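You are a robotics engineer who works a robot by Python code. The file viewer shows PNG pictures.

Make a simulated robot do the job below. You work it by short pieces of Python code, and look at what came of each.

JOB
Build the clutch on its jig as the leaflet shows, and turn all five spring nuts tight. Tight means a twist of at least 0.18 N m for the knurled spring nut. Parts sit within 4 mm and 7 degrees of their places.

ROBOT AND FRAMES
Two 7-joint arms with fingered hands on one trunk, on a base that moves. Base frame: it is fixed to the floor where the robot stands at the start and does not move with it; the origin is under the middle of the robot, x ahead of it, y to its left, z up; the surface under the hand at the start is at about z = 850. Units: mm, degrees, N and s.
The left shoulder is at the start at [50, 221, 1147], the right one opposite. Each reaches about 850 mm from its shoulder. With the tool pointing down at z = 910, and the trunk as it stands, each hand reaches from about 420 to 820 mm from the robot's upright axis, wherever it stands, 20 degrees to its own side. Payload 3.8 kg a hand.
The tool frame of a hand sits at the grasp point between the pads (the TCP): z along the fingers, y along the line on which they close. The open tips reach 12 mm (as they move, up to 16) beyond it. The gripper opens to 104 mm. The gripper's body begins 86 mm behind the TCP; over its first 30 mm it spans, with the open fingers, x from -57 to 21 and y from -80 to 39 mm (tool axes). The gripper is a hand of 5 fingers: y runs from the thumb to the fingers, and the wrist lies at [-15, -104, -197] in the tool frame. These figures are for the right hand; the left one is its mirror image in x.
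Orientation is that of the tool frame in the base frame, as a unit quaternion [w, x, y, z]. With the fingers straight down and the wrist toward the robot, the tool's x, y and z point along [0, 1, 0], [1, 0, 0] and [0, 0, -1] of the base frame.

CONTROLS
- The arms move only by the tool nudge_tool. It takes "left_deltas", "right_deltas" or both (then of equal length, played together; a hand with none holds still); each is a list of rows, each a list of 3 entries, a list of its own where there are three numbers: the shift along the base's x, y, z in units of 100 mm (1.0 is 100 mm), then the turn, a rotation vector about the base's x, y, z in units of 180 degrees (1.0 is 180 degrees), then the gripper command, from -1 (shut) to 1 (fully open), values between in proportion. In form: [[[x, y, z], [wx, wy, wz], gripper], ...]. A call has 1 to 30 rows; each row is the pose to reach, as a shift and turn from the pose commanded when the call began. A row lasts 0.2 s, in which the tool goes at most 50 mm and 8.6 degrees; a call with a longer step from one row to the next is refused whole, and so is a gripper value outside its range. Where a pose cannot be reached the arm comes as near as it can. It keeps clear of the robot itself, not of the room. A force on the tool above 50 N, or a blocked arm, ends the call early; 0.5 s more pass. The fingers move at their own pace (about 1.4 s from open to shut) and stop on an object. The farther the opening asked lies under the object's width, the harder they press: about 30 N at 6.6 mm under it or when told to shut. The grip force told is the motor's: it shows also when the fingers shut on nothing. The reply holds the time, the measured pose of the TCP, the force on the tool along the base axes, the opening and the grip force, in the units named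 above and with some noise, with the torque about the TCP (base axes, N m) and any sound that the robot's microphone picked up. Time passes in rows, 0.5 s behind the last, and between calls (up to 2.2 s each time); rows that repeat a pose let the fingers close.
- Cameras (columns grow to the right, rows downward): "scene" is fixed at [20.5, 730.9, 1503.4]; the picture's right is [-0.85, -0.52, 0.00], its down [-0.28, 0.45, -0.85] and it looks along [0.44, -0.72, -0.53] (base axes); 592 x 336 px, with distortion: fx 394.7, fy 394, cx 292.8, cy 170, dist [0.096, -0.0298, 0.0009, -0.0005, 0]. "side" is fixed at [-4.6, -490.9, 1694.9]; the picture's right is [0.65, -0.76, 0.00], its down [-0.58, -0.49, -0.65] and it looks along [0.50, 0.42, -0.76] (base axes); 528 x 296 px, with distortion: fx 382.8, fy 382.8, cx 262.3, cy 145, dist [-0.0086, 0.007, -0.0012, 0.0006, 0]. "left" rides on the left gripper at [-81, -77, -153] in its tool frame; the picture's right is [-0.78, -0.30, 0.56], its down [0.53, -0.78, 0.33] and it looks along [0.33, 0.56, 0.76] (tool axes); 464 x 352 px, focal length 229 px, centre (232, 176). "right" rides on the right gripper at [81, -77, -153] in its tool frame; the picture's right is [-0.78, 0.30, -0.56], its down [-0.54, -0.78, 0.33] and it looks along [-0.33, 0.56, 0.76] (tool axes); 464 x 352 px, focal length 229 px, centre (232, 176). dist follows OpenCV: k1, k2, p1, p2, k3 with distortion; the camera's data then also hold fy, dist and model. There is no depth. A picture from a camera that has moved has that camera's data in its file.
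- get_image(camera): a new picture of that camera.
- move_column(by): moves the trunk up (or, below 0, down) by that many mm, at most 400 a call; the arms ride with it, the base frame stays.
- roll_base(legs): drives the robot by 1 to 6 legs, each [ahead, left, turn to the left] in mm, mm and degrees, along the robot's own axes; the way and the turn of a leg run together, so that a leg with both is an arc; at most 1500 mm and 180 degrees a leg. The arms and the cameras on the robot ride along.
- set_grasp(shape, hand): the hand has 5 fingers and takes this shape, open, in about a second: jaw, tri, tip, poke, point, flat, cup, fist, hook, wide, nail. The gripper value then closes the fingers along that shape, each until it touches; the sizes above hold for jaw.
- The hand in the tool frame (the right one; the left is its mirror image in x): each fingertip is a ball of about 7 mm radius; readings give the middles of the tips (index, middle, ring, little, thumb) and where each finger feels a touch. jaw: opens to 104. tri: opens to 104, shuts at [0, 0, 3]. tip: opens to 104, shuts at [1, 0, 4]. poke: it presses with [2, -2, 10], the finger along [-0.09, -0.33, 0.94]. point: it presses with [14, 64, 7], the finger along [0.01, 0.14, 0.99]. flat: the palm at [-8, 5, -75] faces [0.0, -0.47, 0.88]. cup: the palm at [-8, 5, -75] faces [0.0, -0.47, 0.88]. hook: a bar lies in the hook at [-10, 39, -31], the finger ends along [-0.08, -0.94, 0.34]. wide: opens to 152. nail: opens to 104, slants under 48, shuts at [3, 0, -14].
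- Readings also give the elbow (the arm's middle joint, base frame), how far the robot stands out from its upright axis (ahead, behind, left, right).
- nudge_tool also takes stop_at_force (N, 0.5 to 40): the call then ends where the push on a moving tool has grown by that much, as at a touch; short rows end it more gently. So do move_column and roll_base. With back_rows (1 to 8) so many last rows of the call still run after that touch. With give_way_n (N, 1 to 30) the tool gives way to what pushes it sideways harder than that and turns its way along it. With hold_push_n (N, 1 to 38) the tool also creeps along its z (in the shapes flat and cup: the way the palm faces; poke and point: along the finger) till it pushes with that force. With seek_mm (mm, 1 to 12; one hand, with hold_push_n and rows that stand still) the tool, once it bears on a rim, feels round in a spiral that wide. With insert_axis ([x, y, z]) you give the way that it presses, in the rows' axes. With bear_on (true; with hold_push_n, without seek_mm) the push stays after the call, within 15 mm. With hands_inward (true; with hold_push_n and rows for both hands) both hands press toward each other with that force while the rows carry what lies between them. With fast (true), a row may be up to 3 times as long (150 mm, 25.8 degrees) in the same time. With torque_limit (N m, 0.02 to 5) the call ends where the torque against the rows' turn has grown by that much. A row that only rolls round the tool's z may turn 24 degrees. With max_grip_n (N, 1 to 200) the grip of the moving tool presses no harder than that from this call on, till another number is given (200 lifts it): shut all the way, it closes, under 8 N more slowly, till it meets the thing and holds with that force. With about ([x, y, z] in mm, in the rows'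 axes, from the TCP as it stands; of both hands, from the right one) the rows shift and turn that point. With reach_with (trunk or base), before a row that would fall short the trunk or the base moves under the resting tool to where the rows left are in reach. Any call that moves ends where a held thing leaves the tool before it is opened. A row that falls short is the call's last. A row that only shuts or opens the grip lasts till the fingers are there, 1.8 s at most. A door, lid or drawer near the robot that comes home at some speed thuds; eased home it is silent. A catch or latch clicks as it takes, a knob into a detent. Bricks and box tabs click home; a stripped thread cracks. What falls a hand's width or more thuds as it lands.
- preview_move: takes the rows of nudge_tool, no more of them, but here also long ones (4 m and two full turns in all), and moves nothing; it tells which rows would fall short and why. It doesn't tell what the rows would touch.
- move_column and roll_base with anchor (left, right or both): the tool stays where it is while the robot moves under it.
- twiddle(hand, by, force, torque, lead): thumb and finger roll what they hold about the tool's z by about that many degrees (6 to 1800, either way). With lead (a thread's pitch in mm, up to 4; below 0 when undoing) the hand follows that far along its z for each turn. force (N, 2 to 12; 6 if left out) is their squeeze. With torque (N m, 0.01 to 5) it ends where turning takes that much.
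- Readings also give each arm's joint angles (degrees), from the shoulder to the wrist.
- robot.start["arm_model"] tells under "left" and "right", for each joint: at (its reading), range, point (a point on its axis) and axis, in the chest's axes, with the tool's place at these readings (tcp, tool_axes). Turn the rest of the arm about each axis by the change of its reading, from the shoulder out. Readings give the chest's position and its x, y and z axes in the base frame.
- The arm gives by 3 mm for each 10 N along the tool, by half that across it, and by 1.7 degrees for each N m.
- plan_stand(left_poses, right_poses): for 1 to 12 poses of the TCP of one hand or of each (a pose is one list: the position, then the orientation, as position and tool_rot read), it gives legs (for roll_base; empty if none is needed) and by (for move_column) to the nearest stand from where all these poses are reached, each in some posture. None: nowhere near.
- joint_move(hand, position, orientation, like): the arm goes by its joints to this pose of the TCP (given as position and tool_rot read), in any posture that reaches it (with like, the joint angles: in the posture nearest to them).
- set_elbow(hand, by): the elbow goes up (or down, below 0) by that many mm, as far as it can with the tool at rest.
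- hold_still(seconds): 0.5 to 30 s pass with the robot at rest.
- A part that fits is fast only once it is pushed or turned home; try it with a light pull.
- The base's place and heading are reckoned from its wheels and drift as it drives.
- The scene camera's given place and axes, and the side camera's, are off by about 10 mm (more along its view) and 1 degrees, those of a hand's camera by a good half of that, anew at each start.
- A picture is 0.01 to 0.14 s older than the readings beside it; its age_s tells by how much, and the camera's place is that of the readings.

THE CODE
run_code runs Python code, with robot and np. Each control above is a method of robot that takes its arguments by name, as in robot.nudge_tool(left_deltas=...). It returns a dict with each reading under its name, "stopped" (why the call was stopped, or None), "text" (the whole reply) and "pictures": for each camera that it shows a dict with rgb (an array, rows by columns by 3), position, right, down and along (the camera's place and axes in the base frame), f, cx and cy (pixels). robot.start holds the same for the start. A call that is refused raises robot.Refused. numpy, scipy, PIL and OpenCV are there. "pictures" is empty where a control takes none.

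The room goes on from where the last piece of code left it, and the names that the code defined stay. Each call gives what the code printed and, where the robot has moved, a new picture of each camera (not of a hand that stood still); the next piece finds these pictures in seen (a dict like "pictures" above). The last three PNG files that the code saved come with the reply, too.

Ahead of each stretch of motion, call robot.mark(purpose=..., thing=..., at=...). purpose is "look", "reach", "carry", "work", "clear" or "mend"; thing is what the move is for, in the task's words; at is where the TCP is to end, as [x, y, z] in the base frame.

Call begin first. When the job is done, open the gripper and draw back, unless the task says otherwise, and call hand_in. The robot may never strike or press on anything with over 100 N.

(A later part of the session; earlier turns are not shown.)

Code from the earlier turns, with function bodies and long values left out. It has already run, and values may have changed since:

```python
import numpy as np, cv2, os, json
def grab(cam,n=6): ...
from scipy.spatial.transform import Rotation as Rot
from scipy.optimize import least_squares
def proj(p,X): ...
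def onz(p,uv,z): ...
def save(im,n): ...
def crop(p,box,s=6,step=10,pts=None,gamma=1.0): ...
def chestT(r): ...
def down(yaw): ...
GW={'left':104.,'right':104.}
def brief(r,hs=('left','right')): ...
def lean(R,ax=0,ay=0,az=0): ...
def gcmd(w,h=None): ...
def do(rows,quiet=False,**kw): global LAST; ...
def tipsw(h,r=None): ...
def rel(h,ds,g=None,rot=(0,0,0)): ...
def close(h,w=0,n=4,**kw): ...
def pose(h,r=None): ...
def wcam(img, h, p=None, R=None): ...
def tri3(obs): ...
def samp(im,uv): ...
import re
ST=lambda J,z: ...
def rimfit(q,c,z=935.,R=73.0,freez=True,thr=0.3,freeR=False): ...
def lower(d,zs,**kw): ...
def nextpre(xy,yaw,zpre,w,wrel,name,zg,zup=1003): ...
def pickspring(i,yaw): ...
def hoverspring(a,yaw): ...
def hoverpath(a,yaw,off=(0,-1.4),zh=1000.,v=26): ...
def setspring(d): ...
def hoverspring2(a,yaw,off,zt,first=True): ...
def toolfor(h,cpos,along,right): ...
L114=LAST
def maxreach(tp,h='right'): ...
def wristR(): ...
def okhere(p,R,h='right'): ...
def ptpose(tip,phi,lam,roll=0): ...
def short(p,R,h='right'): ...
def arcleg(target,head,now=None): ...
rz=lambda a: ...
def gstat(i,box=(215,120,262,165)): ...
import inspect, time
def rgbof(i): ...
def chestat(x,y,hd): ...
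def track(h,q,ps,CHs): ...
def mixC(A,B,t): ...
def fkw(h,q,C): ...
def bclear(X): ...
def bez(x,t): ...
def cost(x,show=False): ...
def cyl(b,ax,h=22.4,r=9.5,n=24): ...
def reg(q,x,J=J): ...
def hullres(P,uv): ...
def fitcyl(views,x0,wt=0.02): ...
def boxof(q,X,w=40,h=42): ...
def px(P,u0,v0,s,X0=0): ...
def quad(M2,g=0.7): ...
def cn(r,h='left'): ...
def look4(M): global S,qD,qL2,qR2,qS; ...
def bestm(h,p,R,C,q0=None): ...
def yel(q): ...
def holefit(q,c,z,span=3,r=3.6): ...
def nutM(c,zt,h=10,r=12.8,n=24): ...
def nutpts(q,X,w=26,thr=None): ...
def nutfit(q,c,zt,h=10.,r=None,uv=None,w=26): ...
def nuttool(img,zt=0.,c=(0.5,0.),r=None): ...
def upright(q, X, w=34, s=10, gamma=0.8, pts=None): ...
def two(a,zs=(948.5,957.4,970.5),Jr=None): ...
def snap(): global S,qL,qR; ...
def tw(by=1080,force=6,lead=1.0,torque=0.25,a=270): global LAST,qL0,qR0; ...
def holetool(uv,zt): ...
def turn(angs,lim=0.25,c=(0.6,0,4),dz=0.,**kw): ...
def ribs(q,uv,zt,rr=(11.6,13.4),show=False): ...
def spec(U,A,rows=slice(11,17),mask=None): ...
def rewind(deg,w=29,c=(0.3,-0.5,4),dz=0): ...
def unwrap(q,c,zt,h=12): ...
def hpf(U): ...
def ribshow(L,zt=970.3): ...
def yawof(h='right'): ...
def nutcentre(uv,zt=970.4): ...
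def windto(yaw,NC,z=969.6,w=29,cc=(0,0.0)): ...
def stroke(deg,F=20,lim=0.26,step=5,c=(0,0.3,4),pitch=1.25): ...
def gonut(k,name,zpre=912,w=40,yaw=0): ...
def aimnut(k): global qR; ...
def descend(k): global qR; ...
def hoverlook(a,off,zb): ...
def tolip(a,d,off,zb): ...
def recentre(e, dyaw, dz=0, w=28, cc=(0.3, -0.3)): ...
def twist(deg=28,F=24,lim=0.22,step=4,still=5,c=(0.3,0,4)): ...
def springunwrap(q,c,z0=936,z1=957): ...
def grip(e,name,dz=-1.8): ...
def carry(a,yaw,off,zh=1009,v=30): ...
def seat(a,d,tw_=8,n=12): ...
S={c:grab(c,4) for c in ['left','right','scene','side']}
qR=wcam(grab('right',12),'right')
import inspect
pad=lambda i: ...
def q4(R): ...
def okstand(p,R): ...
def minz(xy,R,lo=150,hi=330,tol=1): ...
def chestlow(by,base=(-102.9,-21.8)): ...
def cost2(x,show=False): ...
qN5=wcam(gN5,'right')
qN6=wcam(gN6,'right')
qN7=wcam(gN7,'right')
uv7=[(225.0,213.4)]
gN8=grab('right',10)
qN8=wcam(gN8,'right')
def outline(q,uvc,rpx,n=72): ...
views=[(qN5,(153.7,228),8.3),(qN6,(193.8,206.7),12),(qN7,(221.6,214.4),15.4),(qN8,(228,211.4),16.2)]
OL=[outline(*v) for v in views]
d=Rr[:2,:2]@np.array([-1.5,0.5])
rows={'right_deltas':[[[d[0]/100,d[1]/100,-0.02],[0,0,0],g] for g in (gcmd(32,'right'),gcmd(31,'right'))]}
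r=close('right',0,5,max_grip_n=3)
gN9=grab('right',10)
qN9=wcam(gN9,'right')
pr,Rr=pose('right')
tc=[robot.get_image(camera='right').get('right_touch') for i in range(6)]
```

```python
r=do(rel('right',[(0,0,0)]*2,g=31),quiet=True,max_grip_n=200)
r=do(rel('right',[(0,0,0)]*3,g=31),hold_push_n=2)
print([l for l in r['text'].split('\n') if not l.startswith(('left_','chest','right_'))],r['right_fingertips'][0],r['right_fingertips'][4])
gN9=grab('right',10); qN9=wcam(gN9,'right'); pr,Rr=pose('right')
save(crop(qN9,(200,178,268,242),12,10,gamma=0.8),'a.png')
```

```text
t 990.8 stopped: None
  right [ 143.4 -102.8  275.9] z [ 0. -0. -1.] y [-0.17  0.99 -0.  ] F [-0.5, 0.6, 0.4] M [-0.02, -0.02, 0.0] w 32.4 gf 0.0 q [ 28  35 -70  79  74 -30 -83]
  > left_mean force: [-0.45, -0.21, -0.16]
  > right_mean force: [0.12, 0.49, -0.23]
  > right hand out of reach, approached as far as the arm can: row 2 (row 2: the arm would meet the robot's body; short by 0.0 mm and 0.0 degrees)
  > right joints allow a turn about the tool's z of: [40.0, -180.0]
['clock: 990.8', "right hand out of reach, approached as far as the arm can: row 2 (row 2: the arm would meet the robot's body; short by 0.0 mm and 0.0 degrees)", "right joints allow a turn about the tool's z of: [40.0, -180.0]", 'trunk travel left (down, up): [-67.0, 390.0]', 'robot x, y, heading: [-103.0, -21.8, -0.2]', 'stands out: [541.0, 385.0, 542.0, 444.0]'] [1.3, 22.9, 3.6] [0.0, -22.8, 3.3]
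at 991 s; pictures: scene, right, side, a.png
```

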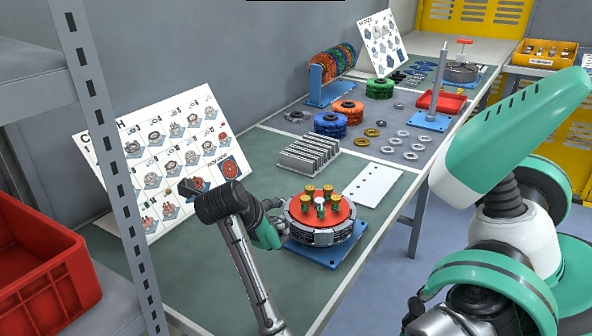

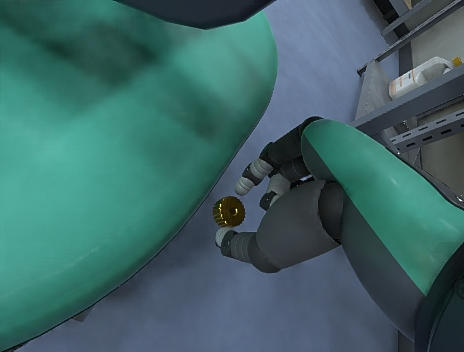

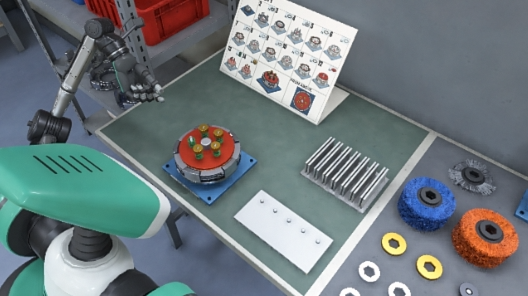

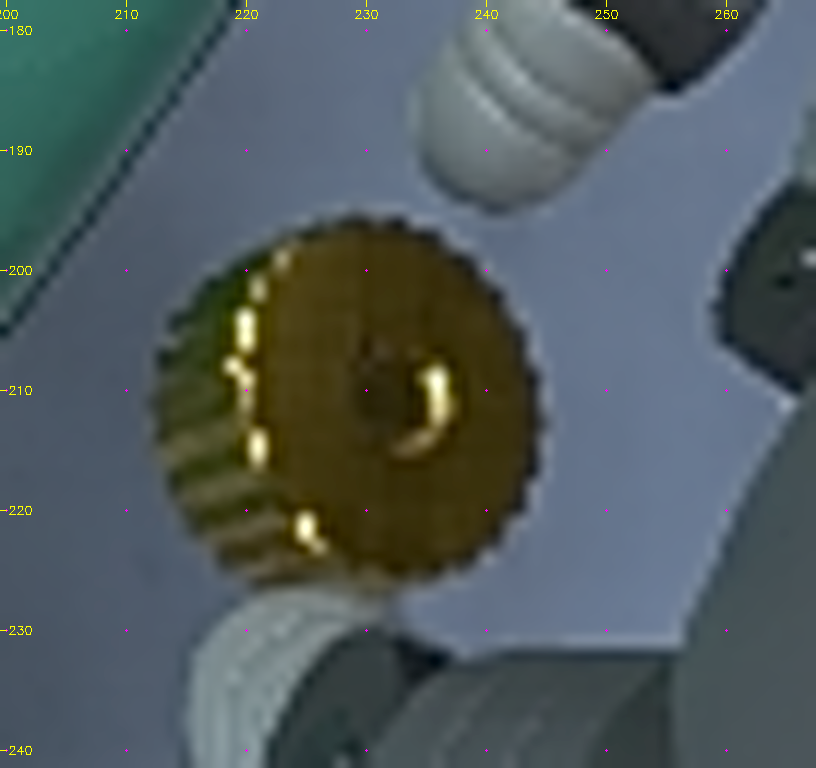

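```python
pr,Rr=pose('right')
def probe(xy,R=None,zlo=245,w=32):
    R=Rr if R is None else R; rv=(Rot.from_matrix(R@Rr.T).as_rotvec()/np.pi).tolist(); g=gcmd(w,'right')
    rows=[[[0,0,0.15],[0,0,0],g],[((np.r_[xy,292]-pr)/100).tolist(),rv,g],[((np.r_[xy,zlo]-pr)/100).tolist(),rv,g]]
    t=robot.preview_move(right_deltas=rows)['text']
    if 'every row' in t: return 0
    m=re.search(r'row (\d): (.*?); short by ([\d.]+)',t)
    return (int(m.group(1)),m.group(2)[-12:],float(m.group(3))) if m else t[:100]
t0=time.time()
for y in (-22,-100,-180,-240,-280,-320,-360):
    out=[]
    for x in (60,100,140,170,190,210):
        p=probe([x,y]); out.append('.' if p==0 else (str(round(245+p[2])) if p[0]==3 and 'body' in p[1] else str(p)))
    print(y,out,round(time.time()-t0))
```

```text
-22 ['(2, "robot\'s body", 44.0)', '276', '276', '276', '276', '.'] 2
-100 ['(2, "robot\'s body", 36.0)', '276', '276', '276', '276', '.'] 3
-180 ['(2, "robot\'s body", 52.0)', '276', '276', '263', '.', '.'] 5
-240 ['(2, "robot\'s body", 32.0)', '278', '.', '.', '.', '.'] 7
-280 ['277', '254', '.', '.', '.', '.'] 8
-320 ['.', '.', '.', '.', '.', '.'] 8
-360 ['.', '.', '.', '.', '.', '.'] 9
at 991 s; pictures: scene, side
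```

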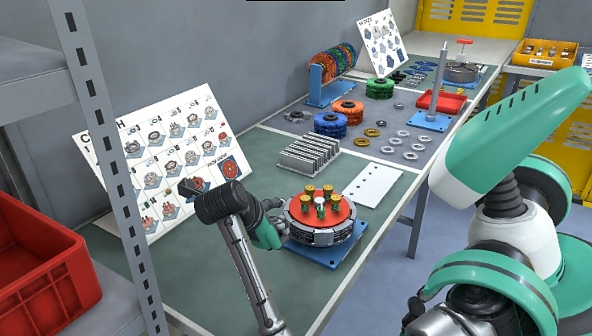

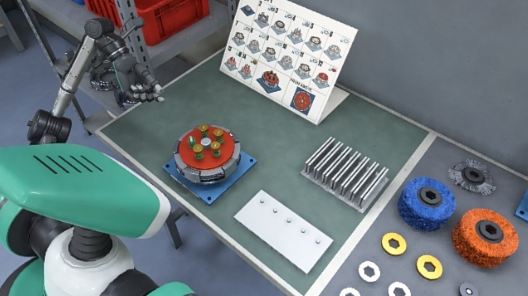

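```python
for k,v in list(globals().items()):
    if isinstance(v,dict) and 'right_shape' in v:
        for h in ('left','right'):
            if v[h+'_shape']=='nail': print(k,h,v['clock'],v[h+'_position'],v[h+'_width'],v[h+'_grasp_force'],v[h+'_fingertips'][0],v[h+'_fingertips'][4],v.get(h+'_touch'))
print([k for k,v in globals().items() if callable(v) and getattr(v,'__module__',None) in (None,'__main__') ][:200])
import linecache
src=[(k,''.join(v[2])) for k,v in linecache.cache.items() if len(v)==4 and k.startswith('<')]
print(len(src))
for k,s in src:
    if "'nail'" in s or '"nail"' in s: print(k,[l[:160] for l in s.split('\n') if 'nail' in l][:3])
```

```text
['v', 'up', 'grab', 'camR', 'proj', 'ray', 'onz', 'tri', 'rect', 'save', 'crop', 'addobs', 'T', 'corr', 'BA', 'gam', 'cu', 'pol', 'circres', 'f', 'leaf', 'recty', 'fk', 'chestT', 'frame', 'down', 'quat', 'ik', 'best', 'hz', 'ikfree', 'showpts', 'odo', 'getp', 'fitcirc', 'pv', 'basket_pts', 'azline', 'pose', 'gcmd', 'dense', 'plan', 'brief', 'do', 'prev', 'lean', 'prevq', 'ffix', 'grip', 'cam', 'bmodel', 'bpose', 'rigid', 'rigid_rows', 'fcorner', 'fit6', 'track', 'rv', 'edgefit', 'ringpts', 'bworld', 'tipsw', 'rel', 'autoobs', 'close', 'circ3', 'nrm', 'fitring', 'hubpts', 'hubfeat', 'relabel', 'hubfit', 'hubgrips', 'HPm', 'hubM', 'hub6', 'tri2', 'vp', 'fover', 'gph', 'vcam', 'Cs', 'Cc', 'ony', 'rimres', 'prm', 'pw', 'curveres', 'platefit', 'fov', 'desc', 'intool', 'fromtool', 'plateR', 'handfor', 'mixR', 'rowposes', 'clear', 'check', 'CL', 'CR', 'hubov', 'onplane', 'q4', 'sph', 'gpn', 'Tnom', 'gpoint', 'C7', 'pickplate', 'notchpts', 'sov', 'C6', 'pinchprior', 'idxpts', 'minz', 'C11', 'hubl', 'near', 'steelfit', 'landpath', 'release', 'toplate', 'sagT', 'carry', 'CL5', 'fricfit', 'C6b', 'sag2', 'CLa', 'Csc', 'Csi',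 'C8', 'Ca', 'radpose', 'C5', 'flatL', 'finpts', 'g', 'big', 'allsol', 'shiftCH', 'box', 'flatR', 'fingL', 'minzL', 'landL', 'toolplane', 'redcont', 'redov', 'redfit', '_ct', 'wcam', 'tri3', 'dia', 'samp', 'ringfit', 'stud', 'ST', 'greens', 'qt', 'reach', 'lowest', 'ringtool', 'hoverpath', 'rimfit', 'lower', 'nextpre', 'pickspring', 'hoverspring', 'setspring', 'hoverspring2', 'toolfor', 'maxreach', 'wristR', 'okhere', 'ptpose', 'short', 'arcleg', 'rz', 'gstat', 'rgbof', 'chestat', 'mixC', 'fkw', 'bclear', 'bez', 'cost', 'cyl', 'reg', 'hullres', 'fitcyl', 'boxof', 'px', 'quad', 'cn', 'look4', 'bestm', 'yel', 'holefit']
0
at 991 s; pictures: none, as the robot has not moved
```

```python
r=do(rel('right',[(0.5,0.5,8)],g=40),quiet=True)
LAST=robot.set_grasp(shape='nail',hand='right'); GW['right']=104
r=do(rel('right',[(0,0,0)],g=36)); print(r['right_fingertips'])
gN10=grab('right',10); qN10=wcam(gN10,'right'); pr,Rr=pose('right')
save(crop(qN10,(195,165,285,255),10,10,gamma=0.7,pts=proj(qN10,tipsw('right')[[0,4]])),'a.png')
print([(dz,short(pr-[0,0,dz],Rr)) for dz in (10,14,18,22,30)])
```

```text
t 994.2 stopped: None
  right [ 142.3 -103.3  283. ] z [ 0. -0. -1.] y [-0.17  0.99 -0.  ] F [0.2, 0.4, -0.7] M [-0.01, 0.01, 0.01] w 36.6 gf 0.1 q [ 28  37 -70  82  72 -31 -81]
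  > left_mean force: [-0.01, 0.1, -0.04]
  > right_mean force: [0.11, 0.11, 0.17]
  > right joints allow a turn about the tool's z of: [40.0, -190.0]
[[1.5, 25.1, -13.8], [-9.1, -3.5, -46.9], [-24.3, -6.6, -55.1], [-35.9, -7.8, -61.5], [2.2, -25.9, -14.9]]
[(10, 0), (14, 0), (18, 0), (22, 0), (30, ('the arm would meet the', 5.0))]
at 994 s; pictures: scene, right, side, a.png
```

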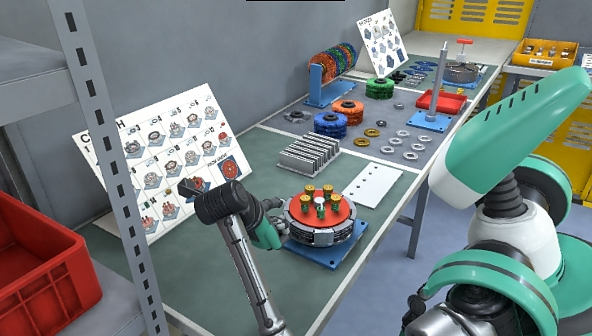

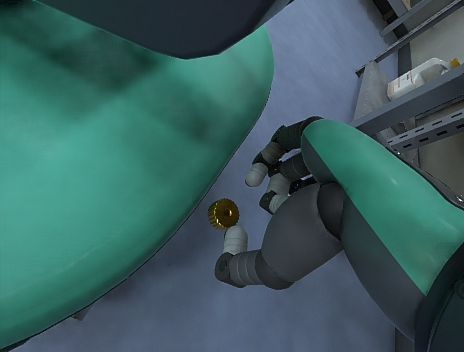

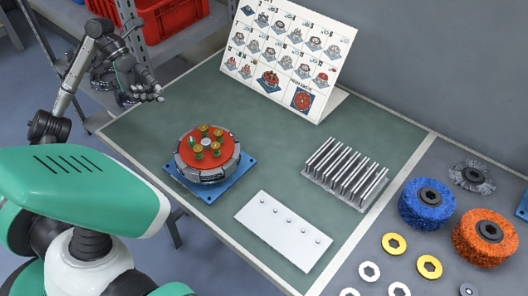

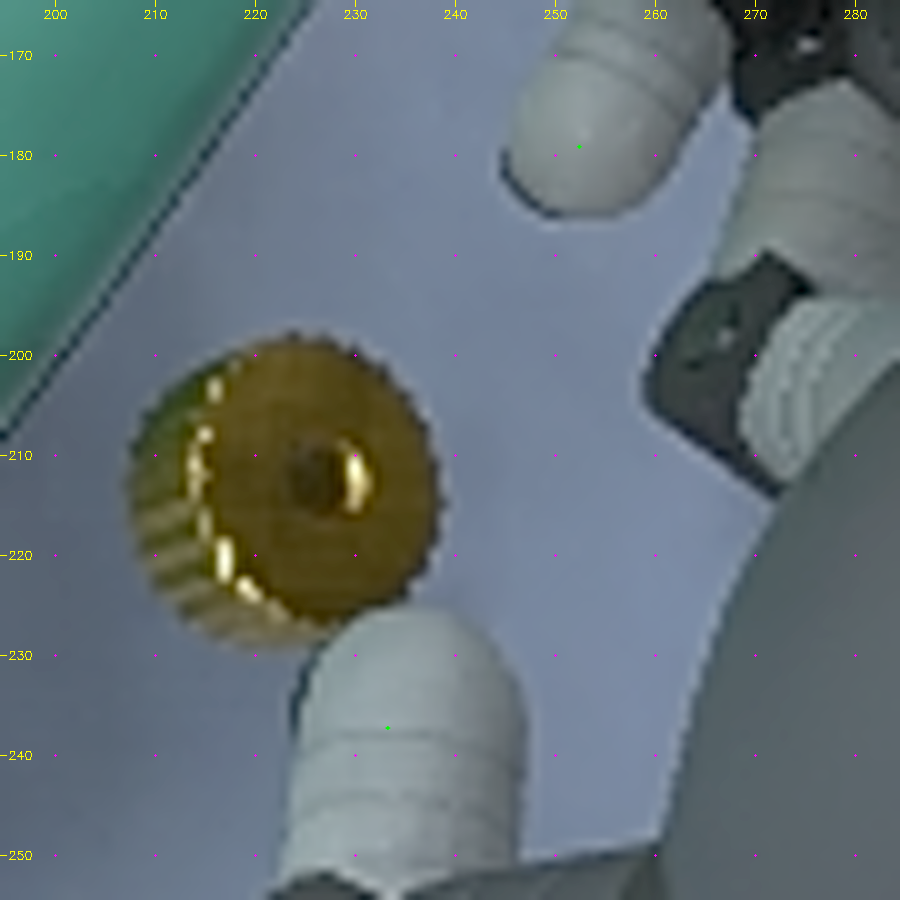

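```python
S['right']=gN10
e=holetool((226.6,212.2),11.8); print('nut in tool',e)
d=Rr[:2,:2]@(e-[2.2,-0.3])
lim=None
for dz in np.arange(22,28,0.5):
    s=short(pr+[d[0],d[1],-dz],Rr)
    if s!=0: print(dz,s); break
rows=rel('right',[(d[0]*.6,d[1]*.6,-7),(d[0],d[1],-15),(d[0],d[1],-20),(d[0],d[1],-22.5),(d[0],d[1],-23.5),(d[0],d[1],-24.2),(d[0],d[1],-24.8),(d[0],d[1],-25.4)],g=36)
r=do(rows,stop_at_force=2.5)
gN11=grab('right',10); qN11=wcam(gN11,'right'); pr,Rr=pose('right')
save(crop(qN11,(205,165,285,255),10,10,gamma=0.7,pts=proj(qN11,tipsw('right')[[0,4]])),'a.png'); print(np.round(tipsw('right')[[0,4]],1))
```

```text
nut in tool [-0.52 -0.16]
t 996.2 stopped: None
  right [ 144.8 -101.2  257.3] z [ 0. -0. -1.] y [-0.17  0.99 -0.  ] F [-0.4, -0.3, -0.4] M [-0.04, -0.01, -0.03] w 36.3 gf 0.0 q [ 28  32 -70  73  78 -30 -89]
  > right joints allow a turn about the tool's z of: [20.0, -180.0]
[[ 139.   -76.7  271. ]
 [ 148.1 -126.7  272.8]]
at 996 s; pictures: scene, right, side, a.png
```

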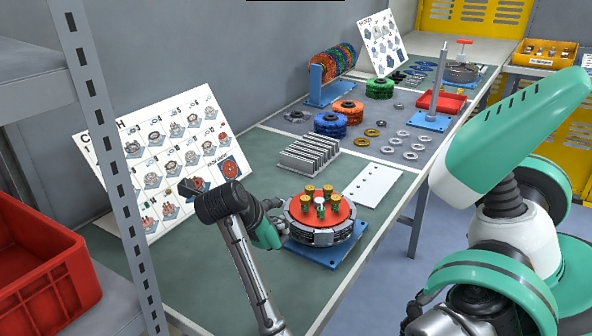

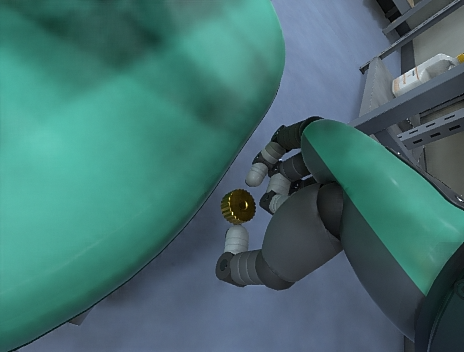

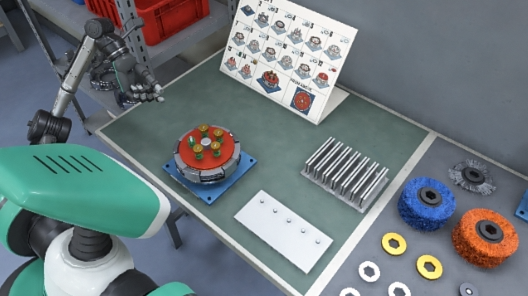

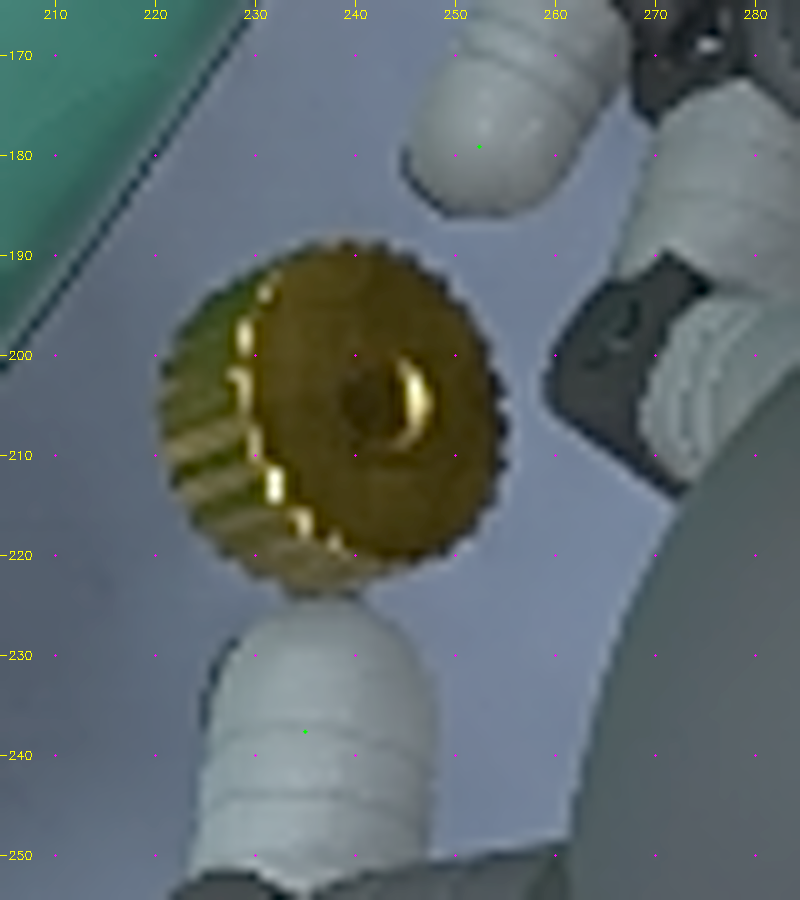

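```python
print([(dz,short(pr-[0,0,dz],Rr)) for dz in (2,3,4,6)])
S['right']=gN11; print('nut in tool',holetool((242.4,204.8),-14))
r=close('right',0,6,max_grip_n=5); print(r['right_fingertips'][0],r['right_fingertips'][4])
gN12=grab('right',10); qN12=wcam(gN12,'right'); pr,Rr=pose('right')
save(crop(qN12,(205,165,285,255),10,10,gamma=0.7,pts=proj(qN12,tipsw('right')[[0,4]])),'a.png'); print(np.round(tipsw('right')[[0,4]],1))
```

```text
[(2, 0), (3, 0), (4, ('the arm would meet the', 4.0)), (6, ('the arm would meet the', 6.0))]
nut in tool [ 1.79 -0.94]
t 998.5 stopped: None
  right [ 145.  -101.5  257.3] z [ 0. -0. -1.] y [-0.17  0.99 -0.  ] F [0.5, -1.1, 1.9] M [-0.01, 0.0, -0.03] w 20.4 gf 4.8 q [ 28  32 -70  73  78 -30 -89]
  > left_mean force: [0.02, 0.1, -0.08]
  > right_mean force: [0.27, -0.38, 0.67]
  > right_touch: [[2.4, 12.0, -12.8], -, -, -, [2.3, -12.6, -11.8]]
  > right joints allow a turn about the tool's z of: [10.0, -160.0]
[3.1, 17.2, -13.6] [1.9, -19.1, -15.0]
[[ 139.   -85.1  270.9]
 [ 146.4 -120.6  272.3]]
at 998 s; pictures: scene, right, side, a.png
```

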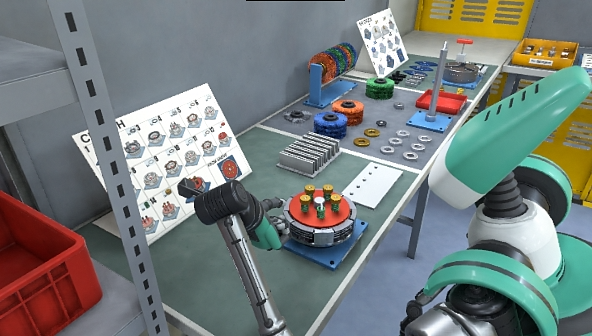

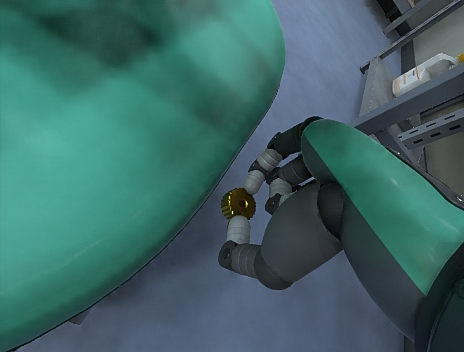

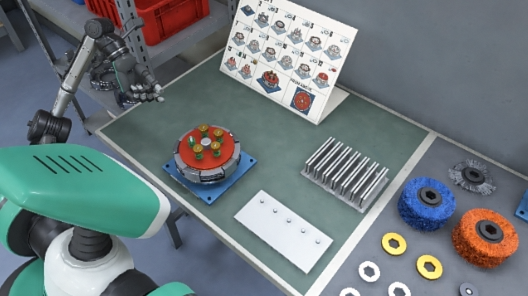

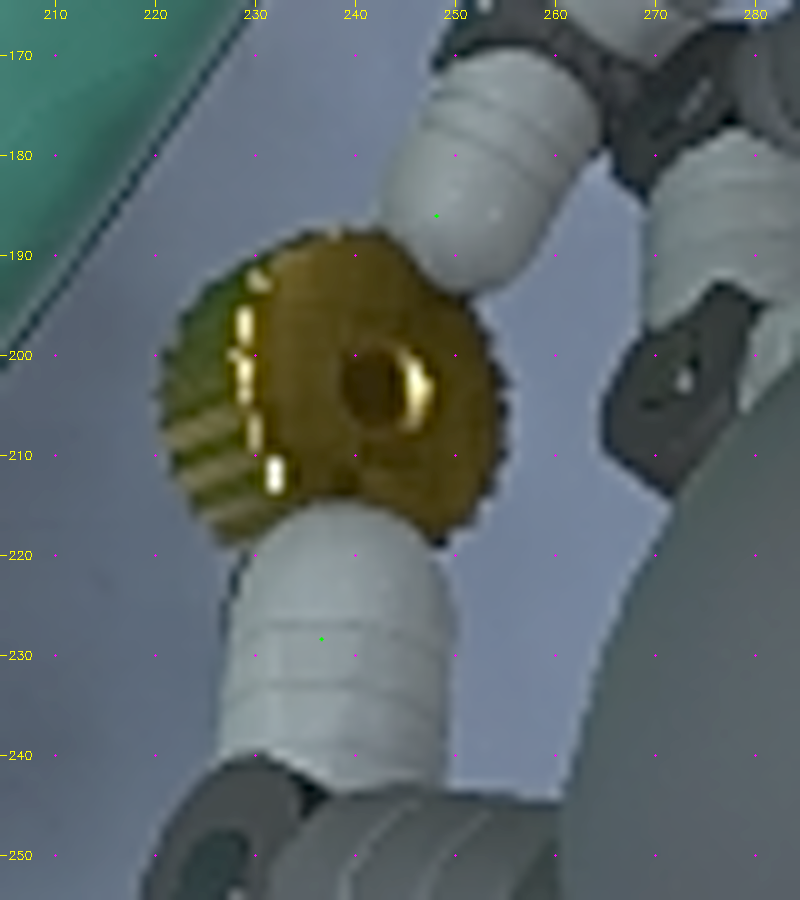

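```python
CHN=chestT(LAST)
p,R,pts=fkw('right',LAST['right_joint angles'],CHN); print(np.round(pts))
q=np.array(LAST['right_joint angles']); q[3]=2; p,R,pts=fkw('right',q,CHN); print('straight',np.linalg.norm(pts[5]-pts[1]))
print('shoulder full down',np.round(fkw('right',q,chestT(L114))[2][1]),np.round(fkw('left',q,chestT(L114))[2][1]))
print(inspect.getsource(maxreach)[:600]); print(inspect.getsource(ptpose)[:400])
for z in (11.6,20,30,45,60,80):
    out=[]
    for ax in (0,-8,8):
        r=robot.plan_stand(right_poses=[[230.,-100.,z,*q4(lean(down(100),ax=ax))]]); out.append(r['text'][:60].replace('\n',' '))
    print(z,out)
```

```text
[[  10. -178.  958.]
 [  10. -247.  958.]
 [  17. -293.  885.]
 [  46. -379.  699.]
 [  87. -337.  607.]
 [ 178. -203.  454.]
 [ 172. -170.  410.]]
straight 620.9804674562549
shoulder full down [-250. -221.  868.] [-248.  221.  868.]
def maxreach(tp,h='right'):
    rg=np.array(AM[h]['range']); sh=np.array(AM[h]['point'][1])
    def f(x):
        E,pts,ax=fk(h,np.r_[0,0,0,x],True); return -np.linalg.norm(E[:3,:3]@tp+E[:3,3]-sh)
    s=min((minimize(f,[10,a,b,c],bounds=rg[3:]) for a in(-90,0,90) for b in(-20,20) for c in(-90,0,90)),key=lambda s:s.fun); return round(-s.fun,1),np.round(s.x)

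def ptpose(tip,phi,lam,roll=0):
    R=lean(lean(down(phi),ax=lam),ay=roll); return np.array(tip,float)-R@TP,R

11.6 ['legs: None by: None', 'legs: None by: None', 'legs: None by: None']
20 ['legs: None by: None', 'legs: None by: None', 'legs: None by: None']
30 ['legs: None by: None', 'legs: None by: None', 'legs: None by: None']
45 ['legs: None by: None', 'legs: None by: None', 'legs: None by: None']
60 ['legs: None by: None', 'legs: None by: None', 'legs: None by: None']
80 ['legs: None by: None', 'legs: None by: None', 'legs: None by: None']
at 998 s; pictures: scene, side
```

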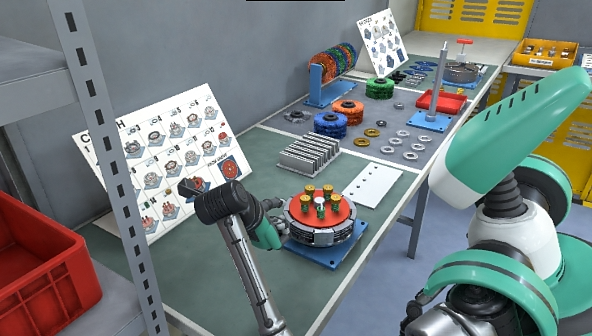

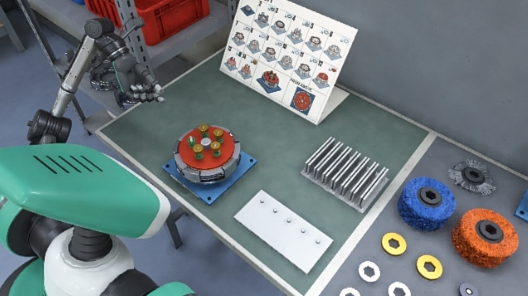

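```python
r=do({'right_deltas':[[[0,0,z/100],[0,0,0],-1] for z in (1.5,3,4)]}); print(r['right_fingertips'][0],r['right_fingertips'][4])
gN13=grab('right',10); qN13=wcam(gN13,'right'); pr,Rr=pose('right')
save(np.hstack([crop(q,(212,172,272,236),11,10,gamma=0.7) for q in (qN12,qN13)]),'a.png')
```

```text
t 999.3 stopped: None
  right [ 145.1 -102.1  261.6] z [ 0. -0. -1.] y [-0.17  0.99 -0.  ] F [0.0, -0.2, -0.4] M [0.01, 0.0, -0.01] w 20.1 gf 5.6 q [ 28  33 -70  75  77 -30 -88]
  > right_touch: [[2.9, 11.6, -12.4], -, -, -, [4.2, -13.3, -11.7]]
  > right joints allow a turn about the tool's z of: [50.0, -180.0]
[3.1, 17.2, -13.6] [1.9, -19.1, -15.0]
at 999 s; pictures: scene, right, side, a.png
```

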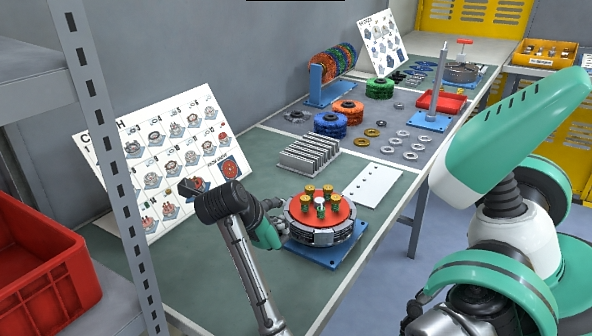

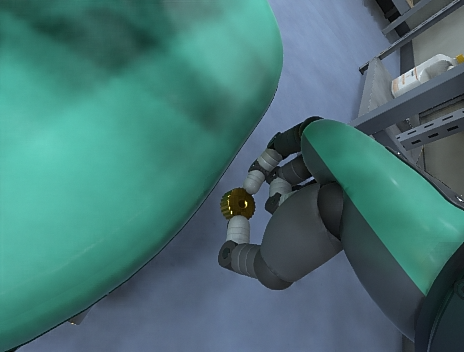

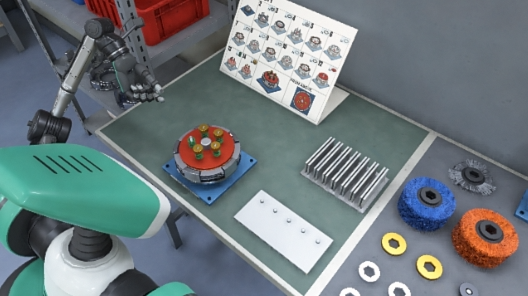

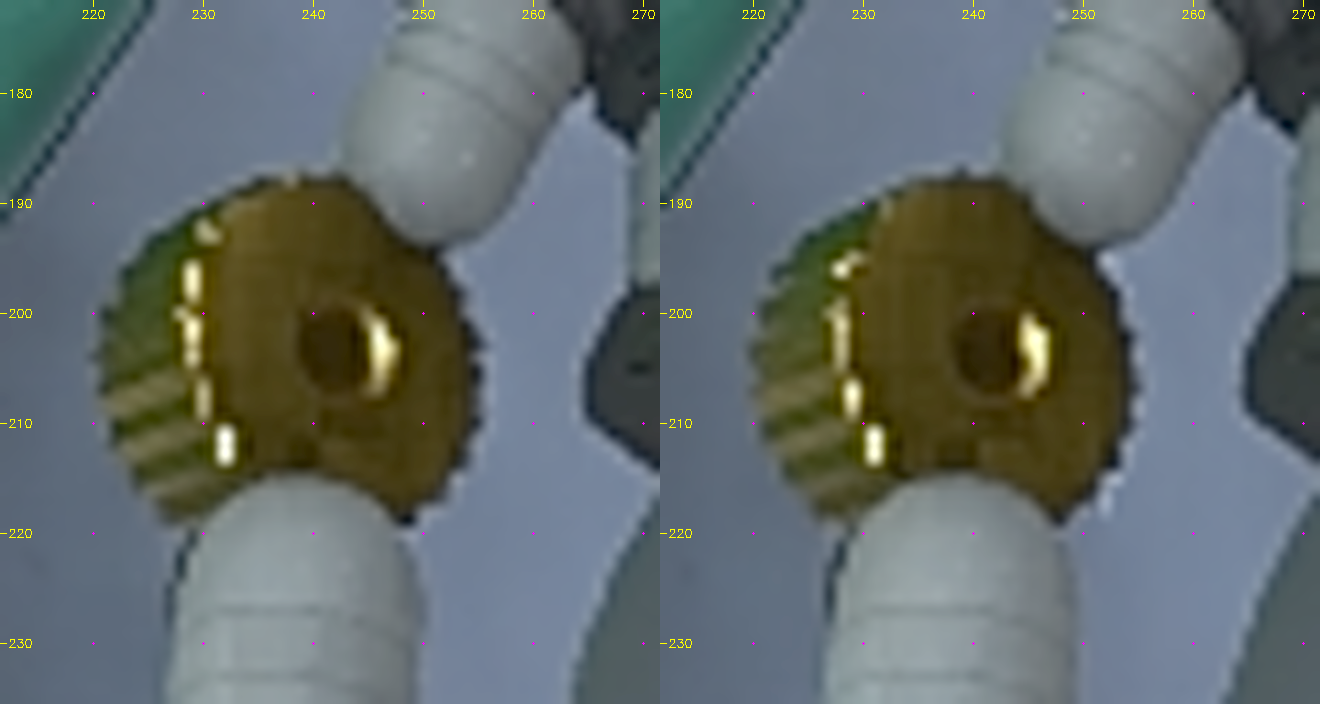

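```python
def nutshift(qa,qb,box=(218,185,258,222)):
    x0,y0,x1,y1=box
    f=lambda q:(np.mean(q['stack'],0)[y0:y1,x0:x1]).astype(np.float32)
    def m(q):
        a=f(q); return np.clip((a[...,0]+a[...,1]-2*a[...,2])/(a.sum(2)+30),0,None).astype(np.float32)
    A,B=m(qa),m(qb); M=np.eye(2,3,dtype=np.float32)
    cc,M=cv2.findTransformECC(A,B,M,cv2.MOTION_TRANSLATION,(3,100,1e-6),None,1); return np.round(M[:,2],2),round(cc,3)
print('lift',nutshift(qN12,qN13))
prevq_=qN13
for i in range(2):
    r=robot.hold_still(seconds=3); LAST=r
    q_=wcam(grab('right',10),'right'); print(r['clock'],nutshift(qN13,q_),r['right_width'],r['right_grasp_force'],r['right_touch'],r['right_mean force'],r['stopped'])
qN14=q_
save(np.hstack([crop(q,(212,172,272,236),11,10,gamma=0.7) for q in (qN13,qN14)]),'a.png')
```

```text
lift (array([-0.62, -0.08], dtype=float32), 0.979)
1002.3 (array([0.02, 0.  ], dtype=float32), 0.998) 20.1 4.9 [[3.1, 11.4, -12.2], None, None, None, [3.9, -13.2, -12.6]] [0.08, 0.03, -0.57] None
1005.3 (array([0.03, 0.  ], dtype=float32), 0.999) 20.1 5.0 [[3.6, 12.4, -11.6], None, None, None, [4.3, -13.6, -12.3]] [0.03, 0.01, -0.4] None
at 1005 s; pictures: scene, side, a.png
```

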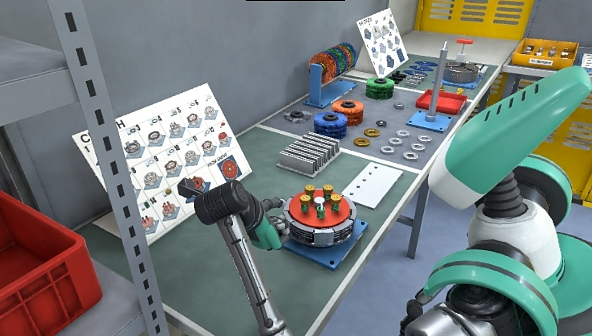

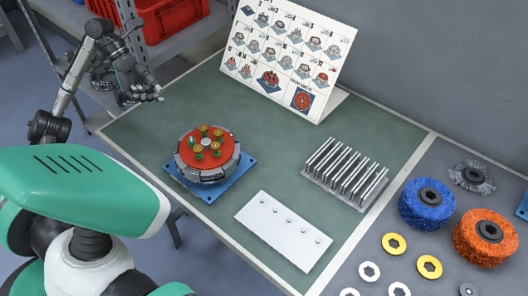

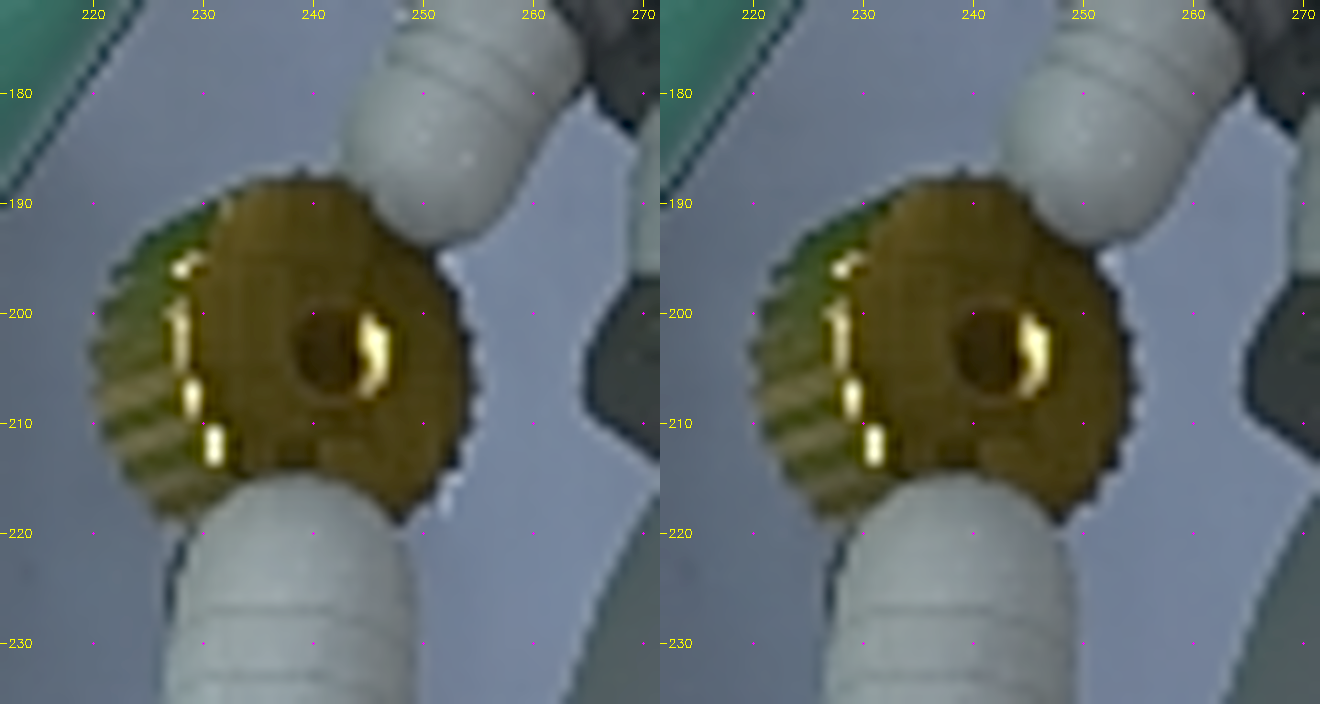

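```python
robot.mark(purpose='carry',thing='spring nut',at=[378.,82.,990.])
r=do({'right_deltas':[[[0,0,z/100],[0,0,0],-1] for z in (2,6,12,18,23,26)]})
q_=wcam(grab('right',10),'right'); print(nutshift(qN13,q_),r['right_fingertips'][0],r['right_fingertips'][4])
save(np.hstack([crop(q,(212,172,272,236),11,10,gamma=0.7) for q in (qN13,q_)]),'a.png')
```

```text
t 1006.8 stopped: None
  right [ 145.8 -101.3  286.9] z [ 0. -0. -1.] y [-0.17  0.99 -0.  ] F [0.1, -0.3, -0.2] M [0.02, -0.02, -0.04] w 20.1 gf 4.7 q [ 28  37 -70  83  71 -31 -80]
  > right_touch: [[2.8, 12.0, -11.9], -, -, -, [4.6, -13.1, -12.3]]
  > right joints allow a turn about the tool's z of: [50.0, -190.0]
(array([ 0.02, -0.03], dtype=float32), 0.989) [3.1, 17.2, -13.6] [1.9, -19.1, -15.0]
at 1007 s; pictures: scene, right, side, a.png
```

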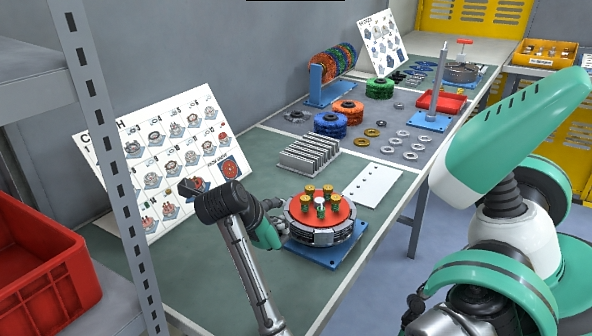

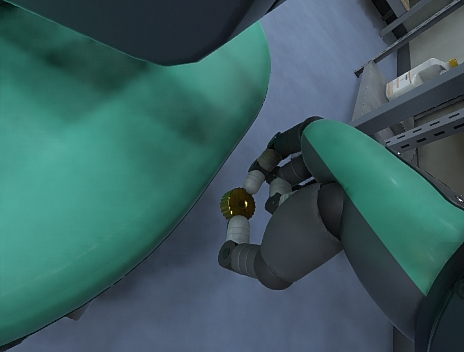

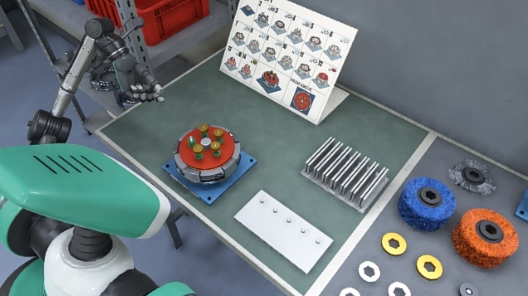

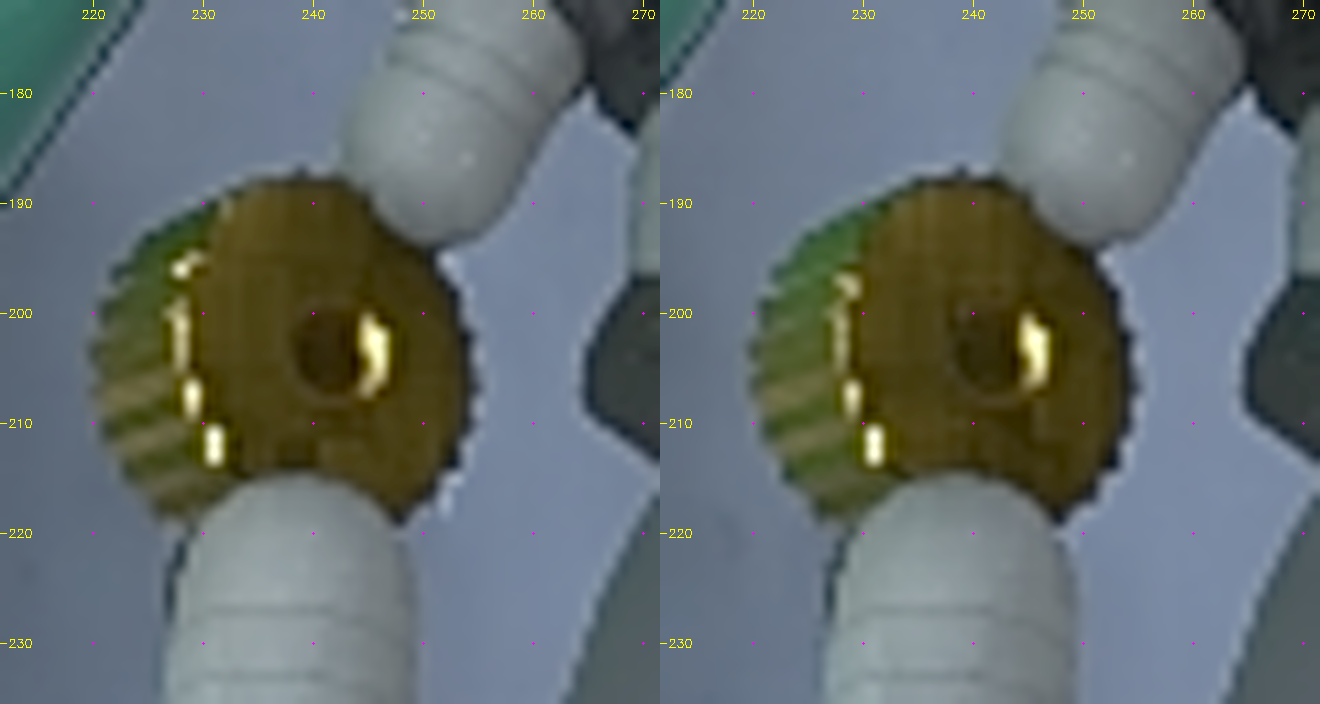

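```python
r=robot.move_column(by=160,stop_at_force=25); LAST=r; brief(r,['left','right']); print(r['chest position'],r['trunk travel left (down, up)'])
q_=wcam(grab('right',10),'right'); print(nutshift(qN13,q_))
save(np.hstack([crop(q,(212,172,272,236),11,10,gamma=0.7) for q in (qN13,q_)]),'a.png')
```

```text
t 1017.6 stopped: None
  left [ 400.7  213.  1184.8] z [ 0.   -0.98 -0.18] y [-0.    0.18 -0.98] F [0.7, -0.1, 0.7] M [0.02, 0.0, 0.02] w 19.1 gf 0.1 q [  78   51  -25   81  109 -114  129]
  right [ 144.9 -102.   446. ] z [ 0. -0. -1.] y [-0.17  0.99 -0.  ] F [0.8, -0.6, -0.1] M [0.0, -0.01, 0.0] w 20.1 gf 5.3 q [ 14  23 -54  63  76 -42 -97]
  > right_touch: [[3.6, 11.8, -12.4], -, -, -, [4.5, -13.2, -11.6]]
[-96.1, -25.0, 1155.4] [-227.0, 230.0]
(array([ 0.01, -0.11], dtype=float32), 0.983)
at 1018 s; pictures: scene, right, left, side, a.png
```

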